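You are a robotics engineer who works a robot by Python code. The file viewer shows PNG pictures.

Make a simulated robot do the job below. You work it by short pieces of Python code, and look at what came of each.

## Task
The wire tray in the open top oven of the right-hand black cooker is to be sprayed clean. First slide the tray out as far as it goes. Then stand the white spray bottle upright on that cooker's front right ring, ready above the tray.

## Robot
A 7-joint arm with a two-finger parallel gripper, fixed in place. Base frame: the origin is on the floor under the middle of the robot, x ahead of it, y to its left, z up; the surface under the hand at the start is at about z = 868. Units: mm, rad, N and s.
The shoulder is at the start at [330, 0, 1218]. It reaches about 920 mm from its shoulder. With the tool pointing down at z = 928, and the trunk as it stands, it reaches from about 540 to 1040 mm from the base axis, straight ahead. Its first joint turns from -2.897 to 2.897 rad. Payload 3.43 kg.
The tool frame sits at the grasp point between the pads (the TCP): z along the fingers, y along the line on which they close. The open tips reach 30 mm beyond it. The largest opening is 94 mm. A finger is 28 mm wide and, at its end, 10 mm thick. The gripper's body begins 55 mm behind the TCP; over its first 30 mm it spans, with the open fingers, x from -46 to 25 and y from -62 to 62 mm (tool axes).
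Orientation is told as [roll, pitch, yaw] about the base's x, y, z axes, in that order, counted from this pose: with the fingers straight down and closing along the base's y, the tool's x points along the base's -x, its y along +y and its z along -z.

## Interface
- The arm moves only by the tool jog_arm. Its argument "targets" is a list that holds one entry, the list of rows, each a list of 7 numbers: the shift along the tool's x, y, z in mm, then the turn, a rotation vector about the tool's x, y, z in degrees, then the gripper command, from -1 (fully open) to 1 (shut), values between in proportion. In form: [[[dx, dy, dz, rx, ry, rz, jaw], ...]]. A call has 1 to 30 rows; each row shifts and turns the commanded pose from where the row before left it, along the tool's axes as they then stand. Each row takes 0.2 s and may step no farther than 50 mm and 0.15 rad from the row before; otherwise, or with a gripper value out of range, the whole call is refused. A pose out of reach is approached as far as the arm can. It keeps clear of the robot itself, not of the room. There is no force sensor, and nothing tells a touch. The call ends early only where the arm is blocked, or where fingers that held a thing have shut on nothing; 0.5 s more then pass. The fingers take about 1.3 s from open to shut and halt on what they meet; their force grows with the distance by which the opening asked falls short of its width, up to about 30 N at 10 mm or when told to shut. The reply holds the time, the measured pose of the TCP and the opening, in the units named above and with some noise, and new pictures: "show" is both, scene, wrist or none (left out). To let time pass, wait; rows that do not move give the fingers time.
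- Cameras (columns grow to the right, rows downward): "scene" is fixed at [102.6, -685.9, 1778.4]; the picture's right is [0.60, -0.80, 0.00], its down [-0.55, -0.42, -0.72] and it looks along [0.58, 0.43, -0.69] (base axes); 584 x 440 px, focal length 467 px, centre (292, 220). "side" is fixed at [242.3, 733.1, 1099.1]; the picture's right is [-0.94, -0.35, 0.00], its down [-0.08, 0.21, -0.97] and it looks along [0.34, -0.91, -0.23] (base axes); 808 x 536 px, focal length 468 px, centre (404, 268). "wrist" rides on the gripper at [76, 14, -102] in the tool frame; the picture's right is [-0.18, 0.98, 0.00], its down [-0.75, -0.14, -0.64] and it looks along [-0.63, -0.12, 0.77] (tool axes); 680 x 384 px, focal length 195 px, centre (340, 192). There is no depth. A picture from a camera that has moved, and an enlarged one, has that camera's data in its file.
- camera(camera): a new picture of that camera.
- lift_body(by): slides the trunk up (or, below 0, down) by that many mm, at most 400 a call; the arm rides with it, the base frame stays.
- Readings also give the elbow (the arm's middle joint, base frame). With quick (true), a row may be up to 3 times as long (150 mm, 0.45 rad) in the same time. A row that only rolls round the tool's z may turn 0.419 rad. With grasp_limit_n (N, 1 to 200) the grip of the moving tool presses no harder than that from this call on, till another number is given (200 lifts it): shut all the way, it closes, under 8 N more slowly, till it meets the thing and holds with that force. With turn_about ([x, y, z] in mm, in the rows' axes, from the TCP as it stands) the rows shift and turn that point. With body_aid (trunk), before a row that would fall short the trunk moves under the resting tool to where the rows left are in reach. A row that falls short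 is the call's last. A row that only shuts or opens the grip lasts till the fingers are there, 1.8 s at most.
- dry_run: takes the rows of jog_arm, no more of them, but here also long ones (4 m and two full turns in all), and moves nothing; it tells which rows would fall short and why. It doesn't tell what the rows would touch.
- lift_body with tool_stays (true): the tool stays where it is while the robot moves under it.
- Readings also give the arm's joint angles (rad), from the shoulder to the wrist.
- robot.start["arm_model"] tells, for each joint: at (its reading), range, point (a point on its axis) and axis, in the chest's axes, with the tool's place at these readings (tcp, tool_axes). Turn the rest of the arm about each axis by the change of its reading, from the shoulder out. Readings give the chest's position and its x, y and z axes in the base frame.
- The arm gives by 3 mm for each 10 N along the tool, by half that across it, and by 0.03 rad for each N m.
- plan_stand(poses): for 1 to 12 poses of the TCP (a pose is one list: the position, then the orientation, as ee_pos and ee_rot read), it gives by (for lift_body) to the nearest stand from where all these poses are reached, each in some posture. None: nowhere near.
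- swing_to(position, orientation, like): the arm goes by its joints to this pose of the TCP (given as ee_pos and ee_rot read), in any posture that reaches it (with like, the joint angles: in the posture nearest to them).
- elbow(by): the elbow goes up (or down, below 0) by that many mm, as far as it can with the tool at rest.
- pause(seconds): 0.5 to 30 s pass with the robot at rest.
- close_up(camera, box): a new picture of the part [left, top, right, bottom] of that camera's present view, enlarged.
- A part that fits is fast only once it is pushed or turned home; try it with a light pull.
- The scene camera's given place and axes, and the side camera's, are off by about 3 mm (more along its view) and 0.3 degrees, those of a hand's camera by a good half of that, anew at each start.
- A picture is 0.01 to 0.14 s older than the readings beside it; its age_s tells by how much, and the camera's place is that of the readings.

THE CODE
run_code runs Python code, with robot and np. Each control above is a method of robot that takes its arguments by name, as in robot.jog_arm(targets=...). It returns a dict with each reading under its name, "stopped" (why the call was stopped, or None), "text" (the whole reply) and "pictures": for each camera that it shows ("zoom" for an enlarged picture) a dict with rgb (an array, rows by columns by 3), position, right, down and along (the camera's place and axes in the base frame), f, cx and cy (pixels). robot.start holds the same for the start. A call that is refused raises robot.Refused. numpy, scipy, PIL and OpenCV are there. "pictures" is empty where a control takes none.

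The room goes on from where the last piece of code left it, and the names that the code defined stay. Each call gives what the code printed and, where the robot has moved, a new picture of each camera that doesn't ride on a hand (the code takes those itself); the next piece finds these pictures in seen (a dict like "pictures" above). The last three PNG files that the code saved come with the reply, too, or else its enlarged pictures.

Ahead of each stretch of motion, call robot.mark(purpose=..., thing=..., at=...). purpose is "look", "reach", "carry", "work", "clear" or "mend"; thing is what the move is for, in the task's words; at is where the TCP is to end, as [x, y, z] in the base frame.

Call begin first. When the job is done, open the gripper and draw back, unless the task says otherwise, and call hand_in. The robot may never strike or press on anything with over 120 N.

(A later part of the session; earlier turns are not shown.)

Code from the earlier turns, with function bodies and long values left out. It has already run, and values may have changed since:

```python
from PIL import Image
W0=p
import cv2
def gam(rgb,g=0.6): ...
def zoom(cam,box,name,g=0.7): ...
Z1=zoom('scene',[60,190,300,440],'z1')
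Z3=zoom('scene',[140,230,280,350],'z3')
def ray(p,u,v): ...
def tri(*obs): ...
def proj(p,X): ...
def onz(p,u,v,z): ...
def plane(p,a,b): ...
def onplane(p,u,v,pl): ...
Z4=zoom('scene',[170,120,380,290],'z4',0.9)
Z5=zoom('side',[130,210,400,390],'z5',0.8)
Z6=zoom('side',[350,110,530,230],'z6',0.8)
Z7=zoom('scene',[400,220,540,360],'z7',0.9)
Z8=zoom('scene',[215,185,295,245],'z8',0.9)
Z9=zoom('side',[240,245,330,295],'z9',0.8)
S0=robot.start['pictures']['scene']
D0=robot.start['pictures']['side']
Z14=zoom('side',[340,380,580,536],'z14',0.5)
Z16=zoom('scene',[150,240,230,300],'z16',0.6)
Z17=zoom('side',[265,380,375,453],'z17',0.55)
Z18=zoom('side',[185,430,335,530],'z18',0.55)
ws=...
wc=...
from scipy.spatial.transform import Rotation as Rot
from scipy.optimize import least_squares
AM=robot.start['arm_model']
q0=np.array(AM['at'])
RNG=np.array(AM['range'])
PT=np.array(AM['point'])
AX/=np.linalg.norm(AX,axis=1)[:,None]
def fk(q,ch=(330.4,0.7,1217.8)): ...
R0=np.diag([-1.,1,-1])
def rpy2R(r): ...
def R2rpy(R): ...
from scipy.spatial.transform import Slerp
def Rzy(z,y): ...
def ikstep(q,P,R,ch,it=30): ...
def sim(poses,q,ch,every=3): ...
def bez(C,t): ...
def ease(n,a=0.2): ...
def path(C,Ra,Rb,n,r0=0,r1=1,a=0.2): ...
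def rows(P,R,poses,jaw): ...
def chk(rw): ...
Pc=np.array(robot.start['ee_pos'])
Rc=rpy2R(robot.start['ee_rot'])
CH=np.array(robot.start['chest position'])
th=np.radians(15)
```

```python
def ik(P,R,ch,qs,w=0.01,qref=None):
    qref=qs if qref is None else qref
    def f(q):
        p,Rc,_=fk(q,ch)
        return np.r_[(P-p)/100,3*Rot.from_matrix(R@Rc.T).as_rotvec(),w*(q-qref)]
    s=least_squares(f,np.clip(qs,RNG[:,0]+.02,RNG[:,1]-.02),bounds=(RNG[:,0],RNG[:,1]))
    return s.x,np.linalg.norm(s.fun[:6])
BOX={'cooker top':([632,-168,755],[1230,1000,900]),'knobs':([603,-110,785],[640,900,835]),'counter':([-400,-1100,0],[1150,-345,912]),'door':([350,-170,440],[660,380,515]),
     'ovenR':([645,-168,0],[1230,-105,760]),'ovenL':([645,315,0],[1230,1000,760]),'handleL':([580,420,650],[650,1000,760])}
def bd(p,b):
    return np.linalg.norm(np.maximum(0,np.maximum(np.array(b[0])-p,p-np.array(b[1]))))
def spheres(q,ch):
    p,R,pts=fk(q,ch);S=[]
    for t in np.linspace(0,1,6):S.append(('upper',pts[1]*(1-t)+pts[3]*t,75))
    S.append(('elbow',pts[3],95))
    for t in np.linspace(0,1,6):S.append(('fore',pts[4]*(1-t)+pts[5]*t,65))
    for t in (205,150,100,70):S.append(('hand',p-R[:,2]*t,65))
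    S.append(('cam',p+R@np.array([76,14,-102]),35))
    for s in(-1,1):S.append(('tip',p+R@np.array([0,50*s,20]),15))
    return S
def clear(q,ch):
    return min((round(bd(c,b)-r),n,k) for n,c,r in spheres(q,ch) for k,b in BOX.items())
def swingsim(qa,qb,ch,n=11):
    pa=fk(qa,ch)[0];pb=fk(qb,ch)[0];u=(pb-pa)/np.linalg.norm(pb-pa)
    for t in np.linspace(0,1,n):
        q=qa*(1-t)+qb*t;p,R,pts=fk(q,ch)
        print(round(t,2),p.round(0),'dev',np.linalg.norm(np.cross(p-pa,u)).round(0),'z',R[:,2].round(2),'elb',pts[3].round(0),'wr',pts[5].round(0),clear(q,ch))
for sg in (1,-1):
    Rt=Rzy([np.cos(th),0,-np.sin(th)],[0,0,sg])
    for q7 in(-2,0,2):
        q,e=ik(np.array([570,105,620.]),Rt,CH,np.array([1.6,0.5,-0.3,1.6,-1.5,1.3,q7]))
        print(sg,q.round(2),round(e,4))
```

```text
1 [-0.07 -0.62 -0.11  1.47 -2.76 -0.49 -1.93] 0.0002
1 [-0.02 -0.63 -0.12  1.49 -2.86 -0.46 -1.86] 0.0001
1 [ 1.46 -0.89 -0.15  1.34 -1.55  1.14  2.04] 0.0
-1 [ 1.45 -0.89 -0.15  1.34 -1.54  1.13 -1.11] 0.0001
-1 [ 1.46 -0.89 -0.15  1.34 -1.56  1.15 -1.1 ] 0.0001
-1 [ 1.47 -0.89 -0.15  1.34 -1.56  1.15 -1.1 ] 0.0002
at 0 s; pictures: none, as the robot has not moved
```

```python
def swingrate(qa,qb,ch,n=21):
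    pa=fk(qa,ch)[0];pb=fk(qb,ch)[0];u=(pb-pa)/np.linalg.norm(pb-pa);dev=0;cl=(1e9,);L=0;pp=pa
    for t in np.linspace(0,1,n):
        q=qa*(1-t)+qb*t;p=fk(q,ch)[0];dev=max(dev,np.linalg.norm(np.cross(p-pa,u)));cl=min(cl,clear(q,ch));L+=np.linalg.norm(p-pp);pp=p
    return round(dev),round(L),cl
rng=np.random.default_rng(0)
import time
t0=time.time()
for sg in (1,-1):
    Rt=Rzy([np.cos(th),0,-np.sin(th)],[0,0,sg]);sol=[]
    for k in range(70):
        qs=rng.uniform(RNG[:,0],RNG[:,1])*0.7+q0*0.3
        q,e=ik(np.array([540,105,630.]),Rt,CH,qs)
        if e<0.01 and all(np.abs(q-s).max()>0.25 for s in sol):sol.append(q)
    sol.sort(key=lambda q:np.linalg.norm(q-q0))
    for q in sol[:14]:print(sg,q.round(2),np.linalg.norm(q-q0).round(2),'elb',fk(q,CH)[2][3].round(0),swingrate(q0,q,CH))
print(time.time()-t0)
```

```text
1 [-0.31 -0.64 -0.13  1.46 -2.39 -0.64 -2.18] 4.04 elb [145. -53. 899.] (324, 1104, (-65, 'fore', 'cooker top'))
1 [-0.03 -0.7  -0.12  1.54 -2.86 -0.49 -1.86] 4.07 elb [119.  -0. 911.] (319, 1075, (-65, 'fore', 'cooker top'))
1 [-0.52 -0.61 -0.14  1.42 -2.14 -0.78 -2.31] 4.11 elb [170. -85. 893.] (335, 1141, (-65, 'hand', 'cooker top'))
1 [ 0.07 -0.74 -0.4   1.75  0.77  0.43  0.64] 4.31 elb [107.  31. 921.] (195, 1044, (-65, 'fore', 'cooker top'))
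1 [ 0.3  -0.78 -0.44  1.66  0.28  0.4   1.03] 4.35 elb [110.  85. 930.] (199, 965, (-65, 'fore', 'cooker top'))
1 [-0.23 -0.69 -0.33  1.8   1.17  0.57  0.38] 4.36 elb [125. -36. 909.] (183, 1095, (-65, 'fore', 'cooker top'))
1 [-0.52 -0.65 -0.26  1.81  1.38  0.75  0.28] 4.44 elb [156. -87. 900.] (169, 1111, (-65, 'fore', 'cooker top'))
1 [ 0.47 -0.8  -0.44  1.58 -0.13  0.45  1.35] 4.45 elb [121. 124. 936.] (203, 905, (-65, 'fore', 'cooker top'))
1 [ 0.67 -0.83 -0.39  1.49 -0.55  0.57  1.66] 4.58 elb [142. 167. 943.] (213, 865, (-65, 'fore', 'cooker top'))
1 [-0.99 -0.6  -0.12  1.82  1.61  1.06  0.26] 4.64 elb [ 229. -146.  890.] (158, 1118, (-65, 'hand', 'cooker top'))
1 [ 1.14 -0.9  -0.2   1.4  -1.25  0.94  2.01] 4.83 elb [226. 247. 958.] (256, 887, (-65, 'hand', 'cooker top'))
1 [ 1.35 -0.96 -0.11  1.82  1.48 -1.13 -0.66] 5.12 elb [271. 276. 974.] (534, 1717, (-62, 'hand', 'counter'))
1 [ 0.37 -0.8  -0.13  1.73  2.5  -0.41 -1.14] 5.17 elb [109.  92. 932.] (390, 1545, (-65, 'fore', 'cooker top'))
-1 [ 0.95 -0.87 -0.29  1.42 -1.    0.78 -1.23] 3.13 elb [186. 219. 952.] (236, 863, (-65, 'fore', 'cooker top'))
-1 [ 0.7  -0.84 -0.38  1.48 -0.61  0.59 -1.45] 3.14 elb [146. 173. 944.] (215, 862, (-65, 'fore', 'cooker top'))
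-1 [ 1.18 -0.9  -0.19  1.4  -1.29  0.97 -1.12] 3.17 elb [234. 251. 959.] (260, 892, (-65, 'hand', 'cooker top'))
-1 [ 0.55 -0.81 -0.43  1.54 -0.32  0.5  -1.65] 3.2 elb [128. 142. 938.] (206, 884, (-65, 'fore', 'cooker top'))
-1 [ 0.34 -0.78 -0.45  1.64  0.17  0.41 -2.03] 3.38 elb [112.  95. 931.] (199, 949, (-65, 'fore', 'cooker top'))
-1 [ 0.2  -0.76 -0.43  1.71  0.5   0.4  -2.3 ] 3.56 elb [107.  62. 926.] (197, 1002, (-65, 'fore', 'cooker top'))
-1 [-1.62 -0.58  0.09  1.81  1.86  1.44 -2.82] 4.77 elb [ 342. -172.  888.] (173, 1124, (-19, 'cam', 'cooker top'))
-1 [-0.41 -0.63 -0.14  1.44 -2.27 -0.71  0.89] 4.78 elb [156. -69. 896.] (328, 1120, (-65, 'fore', 'cooker top'))
-1 [-0.2  -0.66 -0.13  1.48 -2.55 -0.58  1.06] 4.86 elb [134. -34. 903.] (321, 1089, (-65, 'fore', 'cooker top'))
-1 [-1.01 -0.56 -0.1   1.39 -1.73 -1.08  0.7 ] 4.94 elb [ 240. -137.  884.] (376, 1257, (-65, 'hand', 'cooker top'))
-1 [-1.58 -0.54 -0.    1.39 -1.37 -1.4   0.71] 5.34 elb [ 331. -159.  881.] (435, 1419, (-18, 'cam', 'cooker top'))
-1 [ 1.94 -0.96 -0.    1.8   1.13 -1.65  2.34] 6.68 elb [432. 264. 974.] (662, 2017, (-65, 'fore', 'counter'))
9.563891887664795
at 0 s; pictures: none, as the robot has not moved
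```

```python
Z19=zoom('side',[230,0,600,130],'z19',0.7)
Z20=zoom('scene',[0,0,300,260],'z20',0.7)
```

```text
z19 (536, 808, 3) 1021.4 380.0 585.3
z20 (440, 584, 3) 789.7 494.2 372.3
at 0 s; pictures: z19.png, z20.png
```

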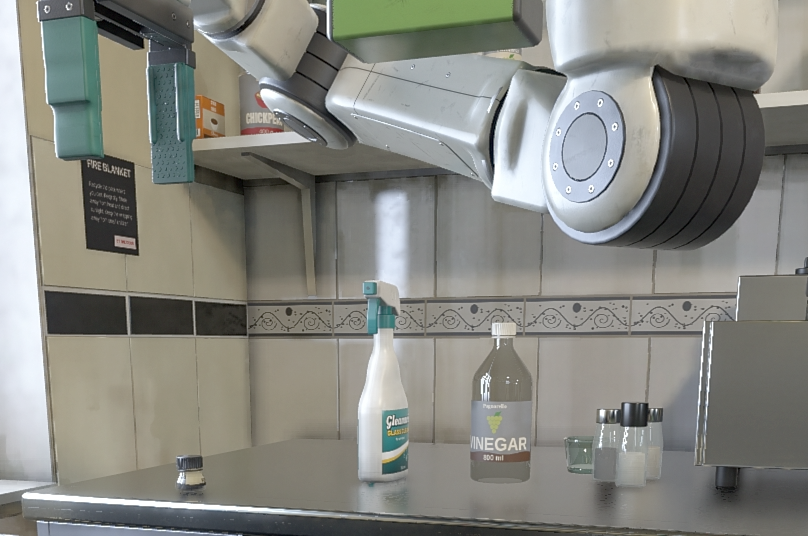

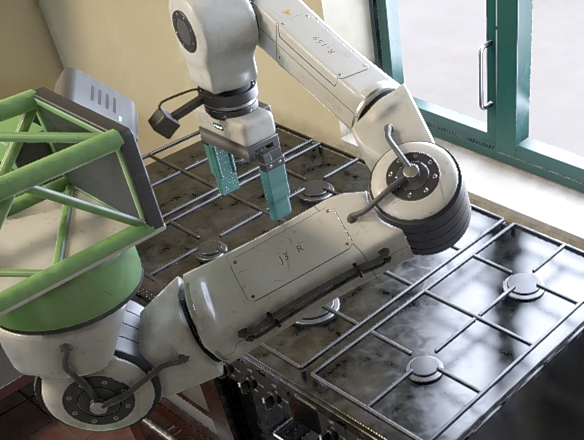

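```python
KX=[np.array([[0,-a[2],a[1]],[a[2],0,-a[0]],[-a[1],a[0],0]]) for a in AX];KX2=[k@k for k in KX];TC=np.array(AM['tcp']);TA=np.array(AM['tool_axes']).T;I3=np.eye(3)
def fk(q,ch=(330.4,0.7,1217.8)):
    R=I3;t=np.zeros(3);pts=[]
    for i in range(7):
        pts.append(R@PT[i]+t);d=q[i]-q0[i]
        Ri=I3+np.sin(d)*KX[i]+(1-np.cos(d))*KX2[i]
        t=t+R@(PT[i]-Ri@PT[i]);R=R@Ri
    return R@TC+t+ch,R@TA,np.array(pts)+ch
NM=['upper']*4+['elbow']+['fore']*4+['hand']*4+['cam']+['tip']*2
RAD=np.array([62]*4+[82]+[55]*4+[62,60,55,68]+[30]+[18]*2)
def sph(q,ch):
    p,R,pts=fk(q,ch)
    fa=pts[4]-pts[3]
    # forearm end (on axis 5)
    z6=np.cross(pts[5]-pts[4],R[:,2])
    qq=np.array(q,float);qq[4]+=np.pi;fe=(fk(qq,ch)[2][5]+pts[5])/2
    C=[pts[1]+(pts[3]-pts[1])*t for t in(.3,.5,.7,.85)]+[pts[3]]+[pts[4]+(fe-pts[4])*t for t in(0,.33,.66,1)]+[p-R[:,2]*t for t in(205,160,110,72)]+[p+R@np.array([76,14,-102.])]+[p+R@np.array([0,50.*s,18]) for s in(-1,1)]
    return np.array(C),p,R
def dists(q,ch):
    C,p,R=sph(q,ch);lo=np.array([b[0] for b in BOX.values()]);hi=np.array([b[1] for b in BOX.values()])
    D=np.linalg.norm(np.maximum(0,np.maximum(lo[None]-C[:,None],C[:,None]-hi[None])),axis=2)-RAD[:,None]
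    z=ch[2];lo=np.array([[350,60,z+60],[-100,-110,z+60],[-250,-130,0],[260,-70,z-65],[-400,-280,0]]);hi=np.array([[480,220,z+350],[440,110,z+350],[10,130,z+300],[400,70,z+60],[230,280,380]])
    E=np.linalg.norm(np.maximum(0,np.maximum(lo[None]-C[4:,None],C[4:,None]-hi[None])),axis=2)-RAD[4:,None]
    return D,E,p,R
def clear(q,ch):
    D,E,_,_=dists(q,ch);i,j=np.unravel_index(D.argmin(),D.shape);k,l=np.unravel_index(E.argmin(),E.shape)
    return (round(D.min()),NM[i],list(BOX)[j],round(E.min()),NM[4+k],int(l))
def optvia(qa,P,R,ch,qb,vias,m=60,n=8):
    nv=len(vias)
    def f(x):
        Q=[qa]+list(x.reshape(-1,7));r=[];pp=fk(qa,ch)[0]
        for a,b in zip(Q[:-1],Q[1:]):
            r+=list((b-a)*0.4)
            for t in np.linspace(0,1,n+1)[1:]:
                D,E,p,Rc=dists(a+(b-a)*t,ch)
                r+=[np.linalg.norm(np.maximum(0,m-D))/15,np.linalg.norm(np.maximum(0,40-E))/15,*((p-pp)/150)];pp=p
        r+=list((P-p)/10)+list(30*Rot.from_matrix(R@Rc.T).as_rotvec())
        return np.array(r)
    lo=np.tile(RNG[:,0]+.1,nv+1);hi=np.tile(RNG[:,1]-.1,nv+1)
    s=least_squares(f,np.clip(np.r_[np.ravel(vias),qb],lo+.01,hi-.01),bounds=(lo,hi),max_nfev=40)
    return s.x.reshape(-1,7),s.cost
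t0=time.time();RES=[]
for sg,qb in [(1,[-1,-.56,-.1,1.39,-1.73,-1.08,-2.44]),(1,[-.99,-.6,-.12,1.82,1.61,1.06,.26]),(-1,[.95,-.87,-.29,1.42,-1,.78,-1.23]),(-1,[-1,-.6,-.12,1.82,1.61,1.06,-2.8]),(1,[1.8,.55,-2.4,1.6,1.7,1.3,.3]),(1,[1.8,.55,-2.4,1.4,-1.5,-1.3,-2.5]),(-1,[1.8,.55,-2.4,1.4,-1.5,-1.3,.6])]:
    Rt=Rzy([np.cos(th),0,-np.sin(th)],[0,0,sg]);qb=np.array(qb);v=(q0+qb)/2;v[3]=2.4
    Q,c=optvia(q0,np.array([560,105,630.]),Rt,CH,qb,[v]);RES.append(Q)
    print(sg,round(c,1),Q.round(2).tolist(),swingrate(q0,Q[0],CH),swingrate(Q[0],Q[1],CH))
print(time.time()-t0)
```

```text
1 5.3 [[-0.74, 0.87, -0.99, 1.36, -1.76, -0.34, -2.17], [-1.57, -0.55, 0.05, 1.41, -1.38, -1.35, -2.46]] (121, 677, (54, 'elbow', 'cooker top', 173, 'elbow', 3)) (154, 906, (34, 'tip', 'handleL', 225, 'elbow', 3))
1 3.7 [[-0.96, 0.71, -0.83, 1.24, -0.09, 1.91, -0.88], [-1.86, -0.6, 0.22, 1.82, 1.97, 1.54, 0.35]] (80, 455, (53, 'elbow', 'cooker top', 116, 'tip', 0)) (98, 699, (49, 'tip', 'door', 197, 'elbow', 3))
-1 2.2 [[1.37, -0.52, 0.06, 2.4, -1.49, 1.91, -1.47], [2.0, -0.95, 0.13, 1.43, -2.09, 1.64, -1.19]] (83, 384, (60, 'elbow', 'counter', 106, 'cam', 1)) (110, 473, (49, 'tip', 'door', 182, 'elbow', 3))
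-1 3.5 [[-0.97, 0.69, -0.7, 1.4, -0.0, 1.91, -2.27], [-1.97, -0.62, 0.26, 1.81, 2.02, 1.6, -2.77]] (81, 401, (53, 'elbow', 'cooker top', 99, 'tip', 0)) (111, 716, (49, 'tip', 'door', 194, 'elbow', 3))
1 381.1 [[1.2, 1.99, -1.78, 2.45, -1.86, 1.9, 1.72], [2.21, 0.58, -2.47, 1.57, 2.58, -0.22, -0.61]] (52, 384, (108, 'tip', 'cooker top', 93, 'hand', 0)) (199, 1231, (-35, 'hand', 'ovenR', 156, 'elbow', 2))
1 279.0 [[1.5, 2.01, 1.34, 1.11, -0.84, 1.5, -0.43], [1.1, 0.24, -2.45, 0.95, -1.48, -1.18, -2.36]] (288, 1097, (301, 'tip', 'cooker top', 56, 'cam', 0)) (788, 2404, (-68, 'hand', 'counter', 179, 'elbow', 3))
-1 484.2 [[1.25, 2.03, -0.9, 2.17, -1.55, -0.34, -0.78], [2.02, 0.54, -2.47, 1.3, -2.76, -0.38, 1.69]] (101, 399, (299, 'tip', 'cooker top', 59, 'cam', 0)) (404, 1382, (-68, 'hand', 'ovenR', 192, 'elbow', 3))
17.02700924873352
at 0 s; pictures: none, as the robot has not moved
```

```python
Rt=Rzy([np.cos(th),0,-np.sin(th)],[0,0,-1])
Q=RES[2]
swingsim(q0,Q[0],CH);swingsim(Q[0],Q[1],CH)
q=Q[1]
for x,z in [(600,610),(640,596),(665,588),(620,588),(580,588),(540,588),(500,588),(460,588),(420,588),(380,588),(340,588),(300,600)]:
    q=ikstep(q,np.array([x,105.,z]),Rt,CH);print(x,q.round(2),fk(q,CH)[2][3].round(0),clear(q,CH))
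def Rb(yaw,tilt):
    y=np.radians(yaw);t=np.radians(tilt);z=np.array([np.cos(y)*np.cos(t),np.sin(y)*np.cos(t),-np.sin(t)]);return Rzy(z,np.cross(z,[0,0,1]))
for zs in(1218,1300):
    ch=np.array([330.4,.7,zs])
    for P,yw in(([748,-520,1010],-93),([743,-628,990],-93),([786,-28,980],-45),([786,-28,980],45)):
        q,e=ik(np.array(P,float),Rb(yw,12),ch,np.array([.5,.4,0,1.5,-1,.8,-1.5]));print(zs,P,yw,q.round(2),round(e,4),fk(q,ch)[2][3].round(0),clear(q,ch))
```

```text
0.0 [ 642.  133. 1237.] dev 0.0 z [ 0.  0. -1.] elb [ 638. -178. 1329.] wr [ 642.  132. 1442.] (301, 'tip', 'cooker top', 56, 'cam', 0)
0.1 [ 645.  110. 1222.] dev 15.0 z [-0.06  0.21 -0.98] elb [ 634. -213. 1248.] wr [ 658.   67. 1422.] (269, 'elbow', 'cooker top', 67, 'cam', 0)
0.2 [ 648.   85. 1208.] dev 32.0 z [-0.09  0.42 -0.9 ] elb [ 614. -235. 1164.] wr [ 665.   -2. 1393.] (191, 'elbow', 'cooker top', 74, 'cam', 0)
0.3 [ 648.   56. 1193.] dev 49.0 z [-0.06  0.62 -0.79] elb [ 579. -242. 1083.] wr [ 660.  -70. 1354.] (118, 'elbow', 'counter', 83, 'cam', 0)
0.4 [ 646.   25. 1175.] dev 66.0 z [ 0.02  0.77 -0.64] elb [ 534. -230. 1008.] wr [ 641. -133. 1305.] (68, 'elbow', 'counter', 101, 'cam', 0)
0.5 [ 639.   -6. 1152.] dev 78.0 z [ 0.15  0.87 -0.48] elb [ 483. -201.  944.] wr [ 608. -184. 1249.] (66, 'elbow', 'counter', 102, 'cam', 1)
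0.6 [ 626.  -34. 1125.] dev 83.0 z [ 0.31  0.9  -0.32] elb [ 431. -153.  894.] wr [ 563. -218. 1189.] (92, 'fore', 'cooker top', 98, 'cam', 1)
0.7 [ 607.  -56. 1093.] dev 79.0 z [ 0.48  0.86 -0.18] elb [383. -90. 860.] wr [ 509. -232. 1130.] (108, 'fore', 'counter', 100, 'cam', 3)
0.8 [ 582.  -69. 1059.] dev 64.0 z [ 0.64  0.76 -0.09] elb [343. -15. 846.] wr [ 450. -225. 1077.] (92, 'fore', 'counter', 77, 'cam', 3)
0.9 [ 552.  -69. 1025.] dev 37.0 z [ 0.78  0.62 -0.05] elb [314.  66. 851.] wr [ 392. -197. 1034.] (83, 'fore', 'counter', 62, 'cam', 3)
1.0 [521. -57. 994.] dev 0.0 z [ 0.88  0.47 -0.06] elb [298. 148. 877.] wr [ 341. -153. 1005.] (108, 'tip', 'cooker top', 59, 'cam', 3)
0.0 [521. -57. 994.] dev 0.0 z [ 0.88  0.47 -0.06] elb [298. 148. 877.] wr [ 341. -153. 1005.] (108, 'tip', 'cooker top', 59, 'cam', 3)
0.1 [521. -77. 955.] dev 34.0 z [ 0.92  0.38 -0.07] elb [305. 164. 884.] wr [ 331. -154.  969.] (76, 'tip', 'cooker top', 102, 'cam', 3)
0.2 [517. -89. 913.] dev 63.0 z [ 0.95  0.29 -0.09] elb [314. 180. 891.] wr [ 322. -148.  931.] (66, 'tip', 'cooker top', 146, 'cam', 3)
0.3 [512. -93. 869.] dev 86.0 z [ 0.97  0.21 -0.12] elb [325. 194. 899.] wr [ 313. -136.  892.] (54, 'tip', 'knobs', 192, 'cam', 3)
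0.4 [506. -88. 824.] dev 102.0 z [ 0.98  0.14 -0.15] elb [338. 208. 908.] wr [ 305. -117.  854.] (61, 'tip', 'knobs', 199, 'elbow', 3)
0.5 [502. -73. 781.] dev 109.0 z [ 0.98  0.09 -0.18] elb [352. 220. 917.] wr [301. -91. 818.] (63, 'tip', 'knobs', 197, 'elbow', 3)
0.6 [501. -50. 740.] dev 107.0 z [ 0.98  0.04 -0.21] elb [368. 230. 927.] wr [301. -60. 784.] (61, 'tip', 'knobs', 195, 'elbow', 3)
0.7 [505. -19. 704.] dev 95.0 z [ 0.97  0.02 -0.24] elb [385. 240. 937.] wr [306. -23. 753.] (65, 'tip', 'knobs', 192, 'elbow', 3)
0.8 [516.  18. 673.] dev 73.0 z [ 0.97  0.   -0.26] elb [403. 247. 948.] wr [318.  17. 726.] (74, 'tip', 'knobs', 189, 'elbow', 3)
0.9 [534.  60. 650.] dev 41.0 z [ 0.96 -0.   -0.26] elb [423. 253. 959.] wr [336.  61. 704.] (65, 'tip', 'door', 185, 'elbow', 3)
1.0 [560. 105. 635.] dev 0.0 z [ 0.97 -0.   -0.26] elb [443. 256. 971.] wr [362. 105. 688.] (49, 'tip', 'door', 182, 'elbow', 3)
600 [ 2.06 -0.91  0.05  1.31 -2.13  1.55 -1.25] [455. 240. 961.] (24, 'tip', 'door', 180, 'elbow', 3)
640 [ 2.12 -0.89 -0.02  1.21 -2.16  1.47 -1.29] [468. 227. 956.] (10, 'tip', 'door', 179, 'elbow', 3)
665 [ 2.16 -0.88 -0.06  1.14 -2.18  1.42 -1.32] [477. 218. 953.] (4, 'tip', 'door', 178, 'elbow', 3)
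620 [ 2.09 -0.86  0.02  1.19 -2.15  1.49 -1.3 ] [457. 224. 948.] (2, 'tip', 'door', 181, 'elbow', 3)
580 [ 2.03 -0.84  0.1   1.21 -2.12  1.56 -1.29] [439. 228. 943.] (2, 'tip', 'door', 183, 'elbow', 3)
540 [ 1.97 -0.82  0.18  1.22 -2.1   1.62 -1.28] [420. 229. 938.] (2, 'tip', 'door', 186, 'elbow', 3)
500 [ 1.91 -0.79  0.26  1.21 -2.08  1.69 -1.28] [400. 229. 932.] (2, 'tip', 'door', 190, 'elbow', 3)
460 [ 1.84 -0.76  0.36  1.19 -2.06  1.75 -1.29] [379. 226. 926.] (2, 'tip', 'door', 190, 'hand', 2)
420 [ 1.77 -0.73  0.46  1.16 -2.05  1.8  -1.3 ] [357. 222. 919.] (2, 'tip', 'door', 150, 'hand', 2)
380 [ 1.68 -0.7   0.57  1.11 -2.04  1.85 -1.32] [333. 216. 914.] (2, 'tip', 'door', 110, 'hand', 2)
340 [ 1.58 -0.67  0.69  1.05 -2.04  1.9  -1.34] [308. 207. 909.] (3, 'tip', 'door', 70, 'hand', 2)
300 [ 1.48 -0.66  0.8   1.03 -2.02  1.96 -1.34] [285. 205. 910.] (38, 'tip', 'door', 30, 'hand', 2)
1218 [748, -520, 1010] -93 [ 0.36  0.6   0.38  1.33 -1.32 -1.01 -2.1 ] 0.0001 [548. -95. 932.] (-26, 'fore', 'cooker top', 186, 'elbow', 3)
1218 [743, -628, 990] -93 [ 0.61  0.76  0.3   0.94 -1.38 -0.82 -1.92] 0.0001 [ 554. -171.  975.] (-2, 'fore', 'counter', 174, 'elbow', 3)
1218 [786, -28, 980] -45 [-0.01  0.04 -0.42  2.02 -1.2  -1.37 -2.13] 0.0001 [380.  16. 849.] (-8, 'fore', 'cooker top', 218, 'hand', 3)
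1218 [786, -28, 980] 45 [ 0.58  0.1  -0.03  1.94 -1.86  1.46 -1.06] 0.0001 [393. -39. 853.] (-9, 'fore', 'cooker top', 218, 'elbow', 3)
1300 [748, -520, 1010] -93 [ 0.41  0.52  0.32  1.18 -1.4  -0.96 -1.85] 0.0001 [522. -96. 996.] (18, 'fore', 'cooker top', 188, 'elbow', 3)
1300 [743, -628, 990] -93 [ 0.71  0.72  0.16  0.73 -1.51 -0.8  -1.6 ] 0.0001 [ 533. -182. 1047.] (2, 'fore', 'counter', 175, 'elbow', 3)
1300 [786, -28, 980] -45 [ 0.13 -0.06 -0.51  1.84 -1.29 -1.22 -1.89] 0.0001 [343.  17. 928.] (8, 'fore', 'cooker top', 225, 'elbow', 3)
1300 [786, -28, 980] 45 [ 0.53  0.01  0.02  1.77 -1.83  1.38 -1.31] 0.0001 [365. -20. 930.] (11, 'fore', 'cooker top', 223, 'elbow', 3)
at 0 s; pictures: none, as the robot has not moved
```

```python
def parts(q,ch):
    D,E,_,_=dists(q,ch);o={}
    for n,d in zip(NM,D):
        if n not in o or d.min()<o[n][0]:o[n]=(round(d.min()),list(BOX)[d.argmin()])
    return o
for i,sg in((0,1),(1,1),(2,-1),(3,-1)):
  for tl in (15,22):
    t=np.radians(tl);R=Rzy([np.cos(t),0,-np.sin(t)],[0,0,sg]);q=RES[i][1]
    for x in (600,665,600,550,500,450,400):
        q=ikstep(q,np.array([x,105.,590]),R,CH)
        if x in(665,400):print(i,tl,x,q.round(2),'foreend',sph(q,CH)[0][8].round(0),parts(q,CH))
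print(sph(q0,CH)[0].round(0))
im=gam(Z20['rgb'],.7).copy()
for c,r in zip(sph(q0,CH)[0],RAD):
    u=proj(Z20,c);cv2.circle(im,tuple(int(a) for a in u),int(r*Z20['f']/((c-Z20['position'])@Z20['along'])),(255,0,0),1)
Image.fromarray(im).save('ov.png')
```

```text
0 15 665 [-1.71 -0.42  0.43  1.12 -1.47 -1.08 -2.34] foreend [455.  59. 600.] {'upper': (185, 'counter'), 'elbow': (148, 'counter'), 'fore': (30, 'door'), 'hand': (26, 'door'), 'cam': (85, 'door'), 'tip': (6, 'door')}
0 15 400 [-1.42 -0.43 -0.47  1.13 -1.32 -1.69 -2.24] foreend [192.  54. 605.] {'upper': (182, 'counter'), 'elbow': (143, 'counter'), 'fore': (127, 'door'), 'hand': (28, 'door'), 'cam': (93, 'door'), 'tip': (4, 'door')}
0 22 665 [-1.67 -0.45  0.4   1.23 -1.32 -1.01 -2.48] foreend [456.  66. 619.] {'upper': (174, 'counter'), 'elbow': (135, 'counter'), 'fore': (49, 'door'), 'hand': (34, 'door'), 'cam': (96, 'door'), 'tip': (4, 'door')}
0 22 400 [-1.43 -0.48 -0.44  1.26 -1.27 -1.61 -2.31] foreend [194.  57. 626.] {'upper': (166, 'counter'), 'elbow': (125, 'counter'), 'fore': (137, 'door'), 'hand': (35, 'door'), 'cam': (102, 'door'), 'tip': (4, 'door')}
1 15 665 [-1.92 -0.51  0.54  1.54  1.99  1.23  0.4 ] foreend [482. 130. 700.] {'upper': (168, 'counter'), 'elbow': (126, 'knobs'), 'fore': (92, 'knobs'), 'hand': (26, 'door'), 'cam': (85, 'door'), 'tip': (6, 'door')}
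1 15 400 [-1.81 -0.41 -0.21  1.56  1.93  1.87  0.55] foreend [216. 139. 696.] {'upper': (187, 'counter'), 'elbow': (150, 'counter'), 'fore': (170, 'door'), 'hand': (28, 'door'), 'cam': (93, 'door'), 'tip': (4, 'door')}
1 22 665 [-1.91 -0.55  0.57  1.63  2.15  1.17  0.29] foreend [498. 124. 724.] {'upper': (157, 'counter'), 'elbow': (113, 'counter'), 'fore': (66, 'knobs'), 'hand': (34, 'door'), 'cam': (96, 'door'), 'tip': (4, 'door')}
1 22 400 [-1.8  -0.47 -0.18  1.67  2.    1.79  0.5 ] foreend [231. 136. 719.] {'upper': (171, 'counter'), 'elbow': (131, 'counter'), 'fore': (181, 'door'), 'hand': (35, 'door'), 'cam': (102, 'door'), 'tip': (4, 'door')}
2 15 665 [ 2.15 -0.88 -0.06  1.15 -2.17  1.42 -1.31] foreend [463. 167. 627.] {'upper': (138, 'cooker top'), 'elbow': (82, 'cooker top'), 'fore': (57, 'door'), 'hand': (26, 'door'), 'cam': (58, 'door'), 'tip': (6, 'door')}
2 15 400 [ 1.72 -0.72  0.51  1.15 -2.04  1.83 -1.3 ] foreend [198. 167. 626.] {'upper': (227, 'knobs'), 'elbow': (188, 'knobs'), 'fore': (134, 'door'), 'hand': (28, 'door'), 'cam': (72, 'door'), 'tip': (4, 'door')}
2 22 665 [ 2.17 -0.95 -0.06  1.27 -2.24  1.33 -1.27] foreend [468. 167. 649.] {'upper': (137, 'cooker top'), 'elbow': (77, 'cooker top'), 'fore': (55, 'knobs'), 'hand': (34, 'door'), 'cam': (70, 'door'), 'tip': (4, 'door')}
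2 22 400 [ 1.77 -0.78  0.48  1.28 -2.07  1.75 -1.26] foreend [202. 166. 648.] {'upper': (221, 'knobs'), 'elbow': (178, 'knobs'), 'fore': (144, 'door'), 'hand': (35, 'door'), 'cam': (82, 'door'), 'tip': (4, 'door')}
3 15 665 [-2.04 -0.54  0.56  1.54  2.04  1.29 -2.71] foreend [482. 132. 700.] {'upper': (157, 'knobs'), 'elbow': (108, 'knobs'), 'fore': (87, 'knobs'), 'hand': (26, 'door'), 'cam': (58, 'door'), 'tip': (6, 'door')}
3 15 400 [-1.92 -0.4  -0.16  1.55  1.98  1.92 -2.57] foreend [216. 140. 696.] {'upper': (193, 'counter'), 'elbow': (158, 'counter'), 'fore': (170, 'door'), 'hand': (28, 'door'), 'cam': (72, 'door'), 'tip': (4, 'door')}
3 22 665 [-2.03 -0.58  0.59  1.62  2.2   1.24 -2.8 ] foreend [498. 126. 723.] {'upper': (156, 'knobs'), 'elbow': (106, 'knobs'), 'fore': (67, 'knobs'), 'hand': (34, 'door'), 'cam': (70, 'door'), 'tip': (4, 'door')}
3 22 400 [-1.91 -0.46 -0.13  1.67  2.06  1.84 -2.61] foreend [231. 138. 719.] {'upper': (178, 'counter'), 'elbow': (140, 'counter'), 'fore': (181, 'door'), 'hand': (35, 'door'), 'cam': (82, 'door'), 'tip': (4, 'door')}
[[ 422.  -53. 1251.]
 [ 484.  -89. 1274.]
 [ 545. -125. 1296.]
 [ 592. -152. 1313.]
 [ 638. -178. 1329.]
 [ 682.  -87. 1376.]
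 [ 690.  -17. 1397.]
 [ 698.   53. 1419.]
 [ 706.  125. 1442.]
 [ 642.  132. 1442.]
 [ 642.  132. 1397.]
 [ 642.  133. 1347.]
 [ 642.  133. 1309.]
 [ 566.  146. 1339.]
 [ 642.   83. 1219.]
 [ 642.  183. 1219.]]
at 0 s; pictures: ov.png
```

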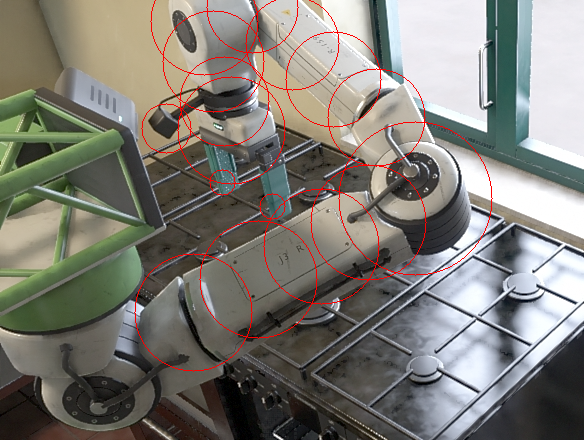

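```python
BOX['tray']=([410,-90,575],[700,300,592]);BOX['vinegar']=([545,-712,900],[625,-632,1132]);BOX['spray']=([712,-690,900],[775,-575,1185])
t0=time.time();RES2=[]
ch=np.array([330.4,.7,1300.])
for i,sg,qb in((1,1,[.4,.5,.3,1.2,1.75,.96,1.3]),(2,-1,[.4,.5,.3,1.2,-1.4,-.96,-1.85]),(2,-1,[.4,.5,.3,1.2,1.75,.96,1.3])):
    t=np.radians(18);R=Rzy([np.cos(t),0,-np.sin(t)],[0,0,sg]);q=RES[i][1]
    for x in (600,665,600,550,500,450,400,350):q=ikstep(q,np.array([x,105.,590 if x>360 else 605]),R,CH)
    qb=np.array(qb);v=(q+qb)/2;v[3]=2.2
    Q,c=optvia(q,np.array([750,-470,1040.]),Rb(-93,12),ch,qb,[v]);RES2.append(Q)
    print(i,round(c,1),q.round(2),Q.round(2).tolist(),swingrate(q,Q[0],ch),swingrate(Q[0],Q[1],ch))
    q=Q[1]
    for P,yw in(([748,-520,1010],-93),([743,-628,992],-93),([743,-560,1050],-90),([760,-400,1060],-80),([780,-200,1050],-60),([786,-28,1020],-45),([786,-28,980],-45)):
        q=ikstep(q,np.array(P,float),Rb(yw,12),ch);print('   ',P,q.round(2),parts(q,ch))
for k in('tray','spray'):BOX.pop(k)
```

```text
1 2.6 [-1.8  -0.39 -0.34  1.61  1.96  1.98  0.53] [[-0.43, -0.31, -0.48, 2.47, 0.95, 1.91, 0.94], [0.18, 0.45, 0.59, 1.78, 1.99, 1.05, 0.72]] (121, 534, (47, 'tip', 'cooker top', 166, 'elbow', 2)) (106, 572, (52, 'fore', 'cooker top', 204, 'elbow', 3))
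    [748, -520, 1010] [0.28 0.51 0.61 1.6  1.97 0.91 0.78] {'upper': (133, 'cooker top'), 'elbow': (60, 'cooker top'), 'fore': (54, 'cooker top'), 'hand': (45, 'counter'), 'cam': (110, 'spray'), 'tip': (23, 'spray')}
    [743, -628, 992] [0.51 0.72 0.62 1.21 1.86 0.68 0.87] {'upper': (150, 'cooker top'), 'elbow': (80, 'cooker top'), 'fore': (84, 'spray'), 'hand': (-51, 'spray'), 'cam': (2, 'spray'), 'tip': (-1, 'spray')}
    [743, -560, 1050] [0.32 0.59 0.7  1.6  2.1  0.81 0.56] {'upper': (133, 'cooker top'), 'elbow': (59, 'cooker top'), 'fore': (75, 'cooker top'), 'hand': (17, 'spray'), 'cam': (69, 'spray'), 'tip': (0, 'spray')}
    [760, -400, 1060] [-0.    0.31  0.68  2.02  2.22  1.04  0.52] {'upper': (149, 'cooker top'), 'elbow': (87, 'cooker top'), 'fore': (69, 'cooker top'), 'hand': (96, 'counter'), 'cam': (215, 'counter'), 'tip': (126, 'counter')}
    [780, -200, 1050] [-0.34  0.03  0.54  2.3   2.25  1.22  0.61] {'upper': (213, 'cooker top'), 'elbow': (162, 'knobs'), 'fore': (106, 'cooker top'), 'hand': (97, 'cooker top'), 'cam': (216, 'cooker top'), 'tip': (130, 'cooker top')}
    [786, -28, 1020] [-0.58 -0.05  0.32  2.31  2.09  1.33  0.77] {'upper': (234, 'knobs'), 'elbow': (188, 'knobs'), 'fore': (113, 'cooker top'), 'hand': (67, 'cooker top'), 'cam': (186, 'cooker top'), 'tip': (98, 'cooker top')}
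    [786, -28, 980] [-0.59 -0.09  0.31  2.22  2.06  1.29  0.89] {'upper': (243, 'knobs'), 'elbow': (199, 'knobs'), 'fore': (94, 'cooker top'), 'hand': (27, 'cooker top'), 'cam': (146, 'cooker top'), 'tip': (58, 'cooker top')}
2 2.7 [ 1.65 -0.74  0.62  1.21 -2.02  1.88 -1.27] [[1.56, -0.68, 0.06, 2.35, -1.66, 0.99, -1.7], [1.25, 0.66, -1.2, 1.43, -0.75, -1.58, -1.68]] (109, 570, (54, 'tip', 'tray', 83, 'hand', 2)) (90, 411, (55, 'fore', 'cooker top', 198, 'elbow', 3))
    [748, -520, 1010] [ 1.26  0.7  -1.19  1.25 -0.72 -1.44 -1.58] {'upper': (156, 'counter'), 'elbow': (83, 'counter'), 'fore': (32, 'counter'), 'hand': (45, 'counter'), 'cam': (110, 'spray'), 'tip': (23, 'spray')}
    [743, -628, 992] [ 1.2   0.87 -1.17  0.83 -0.63 -1.16 -1.41] {'upper': (168, 'counter'), 'elbow': (99, 'counter'), 'fore': (5, 'counter'), 'hand': (-51, 'spray'), 'cam': (2, 'spray'), 'tip': (-1, 'spray')}
    [743, -560, 1050] [ 1.31  0.76 -1.16  1.28 -0.66 -1.36 -1.67] {'upper': (154, 'counter'), 'elbow': (80, 'counter'), 'fore': (60, 'counter'), 'hand': (17, 'spray'), 'cam': (69, 'spray'), 'tip': (0, 'spray')}
    [760, -400, 1060] [ 1.33  0.55 -1.29  1.7  -0.79 -1.52 -1.84] {'upper': (161, 'counter'), 'elbow': (93, 'counter'), 'fore': (59, 'cooker top'), 'hand': (96, 'counter'), 'cam': (215, 'counter'), 'tip': (126, 'counter')}
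    [780, -200, 1050] [ 1.35  0.3  -1.57  1.97 -0.98 -1.49 -1.98] {'upper': (207, 'cooker top'), 'elbow': (157, 'knobs'), 'fore': (49, 'cooker top'), 'hand': (97, 'cooker top'), 'cam': (216, 'cooker top'), 'tip': (130, 'cooker top')}
    [786, -28, 1020] [ 1.39  0.08 -1.86  1.94 -1.19 -1.38 -1.97] {'upper': (220, 'cooker top'), 'elbow': (170, 'knobs'), 'fore': (34, 'cooker top'), 'hand': (67, 'cooker top'), 'cam': (186, 'cooker top'), 'tip': (98, 'cooker top')}
    [786, -28, 980] [ 1.38  0.23 -1.98  1.85 -1.13 -1.48 -1.78] {'upper': (215, 'cooker top'), 'elbow': (165, 'knobs'), 'fore': (6, 'cooker top'), 'hand': (27, 'cooker top'), 'cam': (146, 'cooker top'), 'tip': (58, 'cooker top')}
2 4.3 [ 1.65 -0.74  0.62  1.21 -2.02  1.88 -1.27] [[0.92, -0.28, 0.16, 2.2, -1.11, 1.91, -0.37], [0.15, 0.46, 0.63, 1.78, 1.97, 1.04, 0.71]] (156, 618, (54, 'tip', 'tray', 83, 'hand', 2)) (264, 800, (41, 'tip', 'spray', 200, 'elbow', 3))
    [748, -520, 1010] [0.25 0.51 0.65 1.6  1.96 0.9  0.77] {'upper': (131, 'cooker top'), 'elbow': (58, 'cooker top'), 'fore': (54, 'cooker top'), 'hand': (45, 'counter'), 'cam': (110, 'spray'), 'tip': (23, 'spray')}
    [743, -628, 992] [0.5  0.72 0.66 1.21 1.84 0.66 0.87] {'upper': (150, 'cooker top'), 'elbow': (80, 'cooker top'), 'fore': (84, 'spray'), 'hand': (-51, 'spray'), 'cam': (2, 'spray'), 'tip': (-1, 'spray')}
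    [743, -560, 1050] [0.29 0.6  0.74 1.6  2.1  0.79 0.55] {'upper': (132, 'cooker top'), 'elbow': (58, 'cooker top'), 'fore': (75, 'cooker top'), 'hand': (17, 'spray'), 'cam': (69, 'spray'), 'tip': (0, 'spray')}
    [760, -400, 1060] [-0.04  0.32  0.73  2.02  2.21  1.03  0.51] {'upper': (147, 'cooker top'), 'elbow': (85, 'cooker top'), 'fore': (68, 'cooker top'), 'hand': (96, 'counter'), 'cam': (215, 'counter'), 'tip': (126, 'counter')}
    [780, -200, 1050] [-0.4   0.03  0.6   2.3   2.25  1.22  0.61] {'upper': (213, 'cooker top'), 'elbow': (162, 'knobs'), 'fore': (106, 'cooker top'), 'hand': (97, 'cooker top'), 'cam': (216, 'cooker top'), 'tip': (130, 'cooker top')}
    [786, -28, 1020] [-0.65 -0.06  0.39  2.31  2.09  1.33  0.77] {'upper': (234, 'knobs'), 'elbow': (187, 'knobs'), 'fore': (113, 'cooker top'), 'hand': (67, 'cooker top'), 'cam': (186, 'cooker top'), 'tip': (98, 'cooker top')}
    [786, -28, 980] [-0.66 -0.1   0.38  2.22  2.06  1.3   0.89] {'upper': (243, 'knobs'), 'elbow': (199, 'knobs'), 'fore': (94, 'cooker top'), 'hand': (27, 'cooker top'), 'cam': (146, 'cooker top'), 'tip': (58, 'cooker top')}
at 0 s; pictures: none, as the robot has not moved
```

```python
th=np.radians(16);Rt=Rzy([np.cos(th),0,-np.sin(th)],[0,0,1])
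best=[]
for v in (RES[1][0],[-.3,.5,-.8,2.2,0,1.9,-.3],[0.3,0,-.5,2.3,0,1.9,0],[-.6,.8,-1,1.8,-.3,1.9,-.8]):
    Q,c=optvia(q0,np.array([560,105,630.]),Rt,CH,RES[1][1],[np.array(v)],n=10);best.append((c,Q));print(round(c,2),Q.round(2).tolist())
Q=min(best,key=lambda a:a[0])[1]
swingsim(q0,Q[0],CH);swingsim(Q[0],Q[1],CH)
```

```text
3.33 [[-1.1, 0.62, -0.72, 1.19, -0.04, 1.91, -0.97], [-1.84, -0.61, 0.22, 1.83, 1.98, 1.52, 0.33]]
3.33 [[-1.1, 0.62, -0.72, 1.19, -0.04, 1.91, -0.97], [-1.84, -0.61, 0.22, 1.83, 1.98, 1.52, 0.33]]
6.41 [[1.31, 0.16, -2.13, 2.47, 0.45, 1.91, -1.87], [-2.34, -0.67, 0.35, 1.82, 2.22, 1.81, 0.49]]
3.35 [[-0.89, 0.77, -0.98, 1.19, 0.03, 1.91, -0.81], [-1.81, -0.61, 0.21, 1.83, 1.97, 1.5, 0.32]]
0.0 [ 642.  133. 1237.] dev 0.0 z [ 0.  0. -1.] elb [ 638. -178. 1329.] wr [ 642.  132. 1442.] (301, 'tip', 'cooker top', 56, 'cam', 0)
0.1 [ 614.  185. 1246.] dev 26.0 z [-0.22  0.11 -0.97] elb [ 673. -128. 1287.] wr [ 658.  162. 1445.] (305, 'tip', 'cooker top', 51, 'cam', 0)
0.2 [ 583.  229. 1257.] dev 50.0 z [-0.45  0.15 -0.88] elb [ 695.  -70. 1244.] wr [ 676.  198. 1437.] (262, 'elbow', 'cooker top', 51, 'cam', 0)
0.3 [ 554.  265. 1268.] dev 72.0 z [-0.67  0.11 -0.73] elb [ 702.   -7. 1200.] wr [ 691.  243. 1418.] (218, 'elbow', 'cooker top', 58, 'cam', 0)
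0.4 [ 527.  295. 1276.] dev 89.0 z [-0.84 -0.   -0.54] elb [ 694.   55. 1156.] wr [ 700.  296. 1386.] (174, 'elbow', 'cooker top', 39, 'tip', 0)
0.5 [ 504.  324. 1278.] dev 101.0 z [-0.94 -0.15 -0.31] elb [ 670.  114. 1113.] wr [ 697.  355. 1341.] (131, 'elbow', 'cooker top', 43, 'tip', 0)
0.6 [ 484.  352. 1272.] dev 104.0 z [-0.95 -0.32 -0.06] elb [ 632.  163. 1072.] wr [ 678.  418. 1284.] (90, 'elbow', 'cooker top', 65, 'tip', 0)
0.7 [ 462.  383. 1255.] dev 98.0 z [-0.87 -0.46  0.2 ] elb [ 584.  201. 1033.] wr [ 640.  477. 1214.] (59, 'elbow', 'cooker top', 96, 'tip', 0)
0.8 [ 437.  413. 1225.] dev 79.0 z [-0.71 -0.54  0.44] elb [529. 224. 996.] wr [ 583.  525. 1135.] (58, 'elbow', 'cooker top', 133, 'tip', 0)
0.9 [ 404.  441. 1182.] dev 48.0 z [-0.52 -0.55  0.65] elb [472. 232. 962.] wr [ 510.  554. 1048.] (90, 'elbow', 'cooker top', 177, 'tip', 0)
1.0 [ 364.  460. 1125.] dev 0.0 z [-0.31 -0.48  0.82] elb [417. 223. 932.] wr [427. 559. 958.] (128, 'elbow', 'knobs', 188, 'elbow', 3)
0.0 [ 364.  460. 1125.] dev 0.0 z [-0.31 -0.48  0.82] elb [417. 223. 932.] wr [427. 559. 958.] (128, 'elbow', 'knobs', 188, 'elbow', 3)
0.1 [ 391.  454. 1096.] dev 21.0 z [-0.04 -0.39  0.92] elb [389. 196. 906.] wr [399. 534. 908.] (144, 'elbow', 'knobs', 195, 'elbow', 3)
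0.2 [ 419.  444. 1050.] dev 44.0 z [ 0.23 -0.28  0.93] elb [365. 163. 884.] wr [372. 502. 859.] (161, 'elbow', 'knobs', 202, 'elbow', 3)
0.3 [445. 427. 991.] dev 64.0 z [ 0.47 -0.17  0.86] elb [346. 125. 867.] wr [348. 462. 814.] (143, 'tip', 'cooker top', 209, 'elbow', 3)
0.4 [467. 402. 924.] dev 80.0 z [ 0.67 -0.07  0.74] elb [332.  84. 855.] wr [328. 416. 773.] (96, 'tip', 'knobs', 217, 'elbow', 3)
0.5 [483. 367. 855.] dev 88.0 z [0.82 0.01 0.57] elb [325.  39. 847.] wr [314. 365. 738.] (59, 'tip', 'knobs', 223, 'elbow', 3)
0.6 [497. 322. 789.] dev 87.0 z [0.92 0.06 0.38] elb [324.  -6. 845.] wr [308. 310. 712.] (60, 'tip', 'knobs', 225, 'elbow', 3)
0.7 [510. 270. 732.] dev 77.0 z [0.98 0.07 0.19] elb [330. -51. 849.] wr [309. 255. 693.] (68, 'tip', 'knobs', 222, 'elbow', 3)
0.8 [523. 213. 686.] dev 58.0 z [1.   0.06 0.01] elb [343. -95. 858.] wr [319. 201. 684.] (62, 'tip', 'knobs', 214, 'elbow', 3)
0.9 [540. 157. 654.] dev 32.0 z [ 0.99  0.03 -0.14] elb [ 362. -136.  873.] wr [337. 150. 683.] (69, 'tip', 'door', 206, 'elbow', 3)
1.0 [560. 105. 635.] dev 0.0 z [ 0.96 -0.   -0.27] elb [ 386. -172.  893.] wr [363. 105. 691.] (49, 'tip', 'door', 198, 'elbow', 3)
at 0 s; pictures: none, as the robot has not moved
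```

```python
Z21=zoom('wrist',[250,120,340,171],'z21',0.7)
Z22=zoom('side',[240,30,330,90],'z22',0.7)
Z23=zoom('scene',[110,80,190,140],'z23',0.7)
TIPS=np.array([[757.3,-27.4,898.4],[815.1,-28.1,898.9],[785.9,-57.1,898.8],[786.5,.8,898.4]])
print([proj(Z21,t).round(1) for t in TIPS])
for Z in(Z22,Z23):
    print([proj(Z,Pc+Rc@np.array([0,s*47,30])).round(1) for s in(-1,1)])
print(Z21['position'],Z21['along'],W0['position'],W0['along'])
```

```text
z21 (384, 680, 3) 1467.6 678.8 542.1
z22 (536, 808, 3) 4178.3 1467.1 2126.1
z23 (440, 584, 3) 3406.4 1328.6 1023.0
[array([265.7, 193. ]), array([322.9, 343. ]), array([212.8, 284.2]), array([376.6, 257.4])]
[array([581.1, 497.6]), array([235.7, 406.5])]
[array([373.8, 341.1]), array([173.3, 243.1])]
[ 565.9  145.1 1338.6] [ 0.631 -0.117 -0.767] [ 565.9  145.1 1338.6] [ 0.631 -0.117 -0.767]
at 0 s; pictures: z21.png, z22.png, z23.png
```

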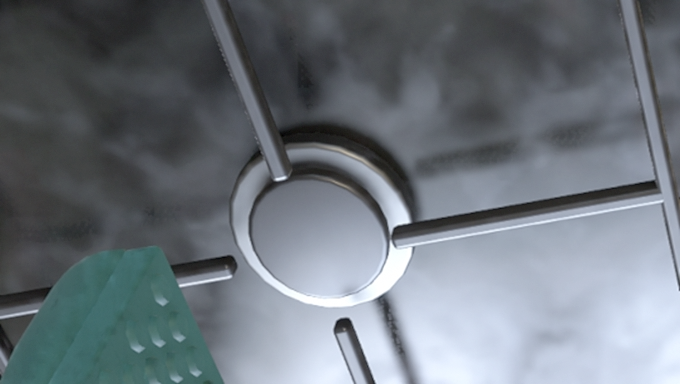

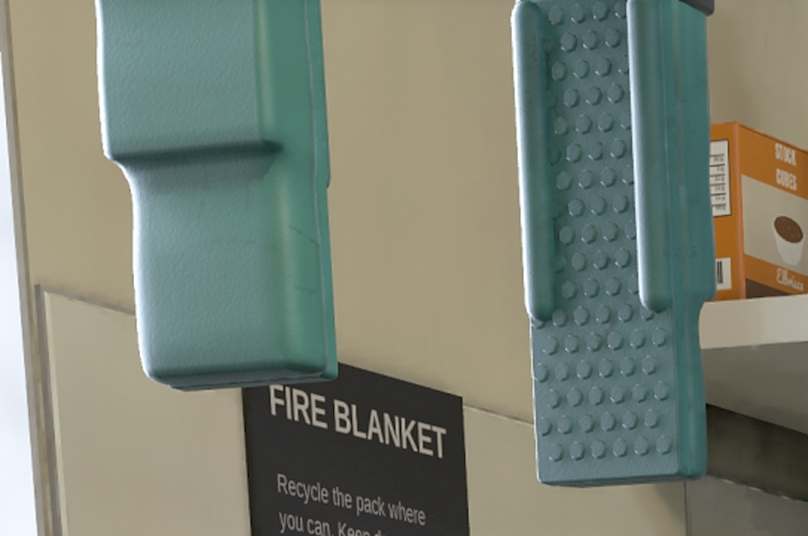

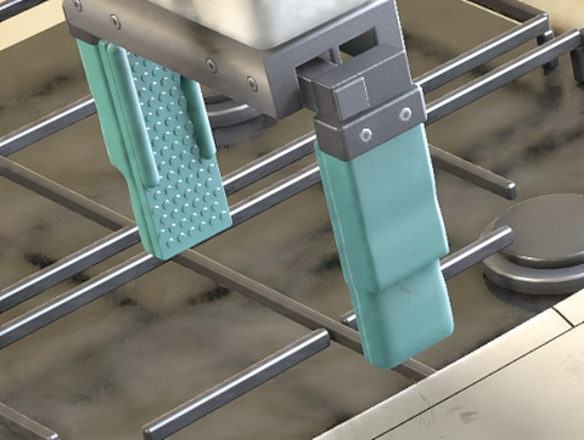

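```python
def cname(p):
    if np.linalg.norm(p['position']-S0['position'])<1:return 0
    if np.linalg.norm(p['position']-D0['position'])<1:return 1
    return 2
CAL=np.zeros((3,6))
def cal(p,C=None):
    c=(CAL if C is None else C)[cname(p)]
    A=np.column_stack([p['right'],p['down'],p['along']]);A2=A@Rot.from_rotvec(c[3:]).as_matrix()
    o=dict(p);o.update(position=p['position']+A@c[:3],right=A2[:,0],down=A2[:,1],along=A2[:,2]);return o
PTS={'pf':[(Z8,208,244),(Z9,474,214),(Z21,281,178)],'pb':[(Z8,309,160),(Z9,254,192),(Z21,343,324)],'pr':[(Z8,318,235),(Z9,439,175),(Z21,231,269)],'pl':[(Z8,203,170),(Z9,284,232),(Z21,395,241)],
 'cap':[(Z8,262,225),(Z9,367,259),(Z21,318,237)],'gFR':[(Z4,234,368),(Z5,712,138)],'gFL':[(Z4,59,263),(Z5,527,225)],'gBR':[(Z4,527,98),(Z5,122,92)],
 'nozzle':[(Z7,258,63),(Z6,219,98)],'vin':[(Z7,290,388),(Z6,496,170)],'d1':[(Z1,316,415),(Z14,551,222)],'d2':[(Z1,316,355),(Z14,415,262)],'d3':[(Z3,418,405),(Z14,96,201)],'d4':[(Z3,386,436),(Z14,154,211)]}
for k in range(0,10,3):PTS['w%d'%k]=[wc[k],ws[12-k]]
Pm=(Pc+fk(q0,CH)[0])/2
KNOWN=[(Z22,608,480,Pm+Rc@np.array([0,-47,30.])),(Z23,197,243,Pm+Rc@np.array([0,47,30.]))]
def ba():
    names=list(PTS);X0=np.array([tri(*PTS[n])[0] for n in names])
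    def f(x):
        C=x[:18].reshape(3,6);X=x[18:].reshape(-1,3);r=[]
        for i,s in enumerate((1,1,.6)):r+=list(C[i,:3]/(np.array([2.5,2.5,4])*s))+list(C[i,3:]/(np.radians(.25)*s))
        cc={}
        def g(p):
            if id(p) not in cc:cc[id(p)]=cal(p,C)
            return cc[id(p)]
        for n,P in zip(names,X):
            for p,u,v in PTS[n]:
                r+=list((proj(g(p),P)-[u,v])*np.linalg.norm(P-p['position'])/p['f']/(0.7 if n[0] in 'pc' else 1.5))
        for p,u,v,P in KNOWN:r+=list((proj(g(p),P)-[u,v])*np.linalg.norm(P-p['position'])/p['f']/1.0)
        return np.array(r)
    s=least_squares(f,np.r_[np.zeros(18),X0.ravel()],x_scale='jac')
    return s.x[:18].reshape(3,6),dict(zip(names,s.x[18:].reshape(-1,3))),s.cost
CAL,XP,c=ba();print(c,CAL[:,:3],np.degrees(CAL[:,3:]))
for n in XP:print(n,XP[n].round(1))
```

```text
17.48657356657247 [[ 0.138 -2.17  -1.234]
 [-3.709  0.349 -0.721]
 [ 0.877  0.975  0.649]] [[-0.046 -0.321 -0.223]
 [-0.183 -0.014  0.099]
 [-0.106  0.068  0.02 ]]
pf [756.  -19.6 897. ]
pb [813.2 -19.1 897.2]
pr [784.7 -48.7 897. ]
pl [784.8   9.3 897. ]
cap [784.8 -19.8 884.6]
gFR [ 651.6 -142.   895.3]
gFL [651.1 100.9 894.5]
gBR [1196.8 -143.3  895.8]
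nozzle [ 748.  -572.5 1168.9]
vin [ 588.3 -668.2 1124.7]
d1 [ 354.2 -159.5  510.8]
d2 [423.  -89.8 510.8]
d3 [636.  -91.  503.6]
d4 [595.8 -90.7 506.1]
w0 [673.8 287.3 585.3]
w3 [673.5 200.1 585.3]
w6 [673.5 112.2 585.4]
w9 [673.2  23.3 584.6]
at 0 s; pictures: none, as the robot has not moved
```

```python
th=np.radians(14);Rt=Rzy([np.cos(th),0,-np.sin(th)],[0,0,-1])
qv=np.array([1.36,-0.64,0.04,2.3,-1.49,1.75,-1.45])
swingsim(q0,qv,CH)
Pv,Rv,_=fk(qv,CH)
ps=path([Pv,[470,-20,760],[480,112,640],[590,112,608]],Rv,Rt,14,r1=.85)
q=qv
for P,R in ps:
    q=ikstep(q,P,R,CH);print(P.round(0),q.round(2),clear(q,CH))
chk(rows(Pv,Rv,ps,0))
print(Pv,R2rpy(Rv),robot.plan_stand(poses=[[*Pv,*R2rpy(Rv)],[660,112,588,*R2rpy(Rt)],[400,112,588,*R2rpy(Rt)]])['text'])
```

```text
0.0 [ 642.  133. 1237.] dev 0.0 z [ 0.  0. -1.] elb [ 638. -178. 1329.] wr [ 642.  132. 1442.] (301, 'tip', 'cooker top', 56, 'cam', 0)
0.1 [ 648.  114. 1221.] dev 15.0 z [-0.07  0.24 -0.97] elb [ 635. -213. 1243.] wr [ 663.   65. 1420.] (264, 'elbow', 'cooker top', 71, 'cam', 0)
0.2 [ 654.   90. 1207.] dev 32.0 z [-0.1   0.47 -0.88] elb [ 613. -233. 1155.] wr [ 675.   -6. 1387.] (182, 'elbow', 'cooker top', 83, 'cam', 0)
0.3 [ 659.   62. 1192.] dev 51.0 z [-0.07  0.68 -0.73] elb [ 577. -237. 1070.] wr [ 674.  -76. 1342.] (110, 'elbow', 'counter', 96, 'cam', 0)
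0.4 [ 661.   31. 1173.] dev 70.0 z [ 0.02  0.83 -0.55] elb [ 529. -221.  993.] wr [ 657. -140. 1287.] (66, 'elbow', 'counter', 117, 'cam', 0)
0.5 [ 657.   -2. 1149.] dev 85.0 z [ 0.16  0.92 -0.36] elb [ 475. -185.  929.] wr [ 625. -191. 1223.] (77, 'fore', 'cooker top', 125, 'cam', 1)
0.6 [ 647.  -34. 1119.] dev 94.0 z [ 0.34  0.92 -0.18] elb [ 421. -131.  881.] wr [ 578. -223. 1156.] (84, 'fore', 'cooker top', 124, 'cam', 1)
0.7 [ 629.  -59. 1083.] dev 91.0 z [ 0.52  0.85 -0.04] elb [371. -61. 853.] wr [ 522. -234. 1090.] (96, 'fore', 'counter', 125, 'cam', 3)
0.8 [ 603.  -75. 1042.] dev 75.0 z [0.7  0.72 0.05] elb [331.  20. 846.] wr [ 460. -221. 1031.] (66, 'fore', 'counter', 107, 'cam', 3)
0.9 [ 570.  -76. 1001.] dev 44.0 z [0.84 0.54 0.08] elb [303. 105. 861.] wr [ 399. -186.  984.] (87, 'hand', 'cooker top', 99, 'cam', 3)
1.0 [534. -60. 963.] dev 0.0 z [0.93 0.36 0.04] elb [289. 188. 898.] wr [ 343. -133.  955.] (71, 'tip', 'cooker top', 103, 'cam', 3)
[532. -59. 956.] [ 1.36 -0.66  0.05  2.29 -1.49  1.75 -1.45] (67, 'tip', 'cooker top', 109, 'cam', 3)
[526. -54. 936.] [ 1.37 -0.7   0.06  2.24 -1.49  1.75 -1.45] (61, 'tip', 'cooker top', 127, 'cam', 3)
[517. -45. 903.] [ 1.39 -0.76  0.08  2.16 -1.5   1.74 -1.45] (60, 'tip', 'knobs', 160, 'cam', 3)
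[508. -33. 867.] [ 1.4  -0.82  0.1   2.07 -1.52  1.72 -1.43] (50, 'tip', 'knobs', 194, 'elbow', 3)
[501. -18. 831.] [ 1.42 -0.86  0.11  1.98 -1.53  1.7  -1.4 ] (59, 'tip', 'knobs', 193, 'elbow', 3)
[496.  -2. 796.] [ 1.44 -0.89  0.12  1.88 -1.55  1.67 -1.37] (70, 'tip', 'knobs', 194, 'elbow', 3)
[494.  17. 761.] [ 1.46 -0.91  0.11  1.79 -1.58  1.63 -1.33] (73, 'tip', 'knobs', 194, 'elbow', 3)
[496.  37. 727.] [ 1.48 -0.93  0.11  1.69 -1.61  1.58 -1.28] (69, 'tip', 'knobs', 195, 'elbow', 3)
[502.  59. 695.] [ 1.52 -0.93  0.09  1.59 -1.64  1.53 -1.22] (71, 'tip', 'knobs', 195, 'elbow', 3)
[515.  80. 664.] [ 1.56 -0.93  0.06  1.5  -1.68  1.46 -1.15] (79, 'tip', 'knobs', 196, 'elbow', 3)
[537.  98. 637.] [ 1.61 -0.93  0.02  1.41 -1.72  1.39 -1.08] (51, 'tip', 'door', 195, 'elbow', 3)
[564. 109. 618.] [ 1.66 -0.9  -0.04  1.31 -1.74  1.34 -1.14] (32, 'tip', 'door', 195, 'elbow', 3)
[583. 112. 610.] [ 1.69 -0.88 -0.08  1.27 -1.75  1.31 -1.17] (24, 'tip', 'door', 194, 'elbow', 3)
[590. 112. 608.] [ 1.7  -0.88 -0.1   1.25 -1.75  1.3  -1.17] (22, 'tip', 'door', 194, 'elbow', 3)
14 max step 39.4 max turn 0.172
[534.056 -60.168 962.637] [-2.633  1.525  0.874] by: 0.0
at 0 s; pictures: scene, side
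```

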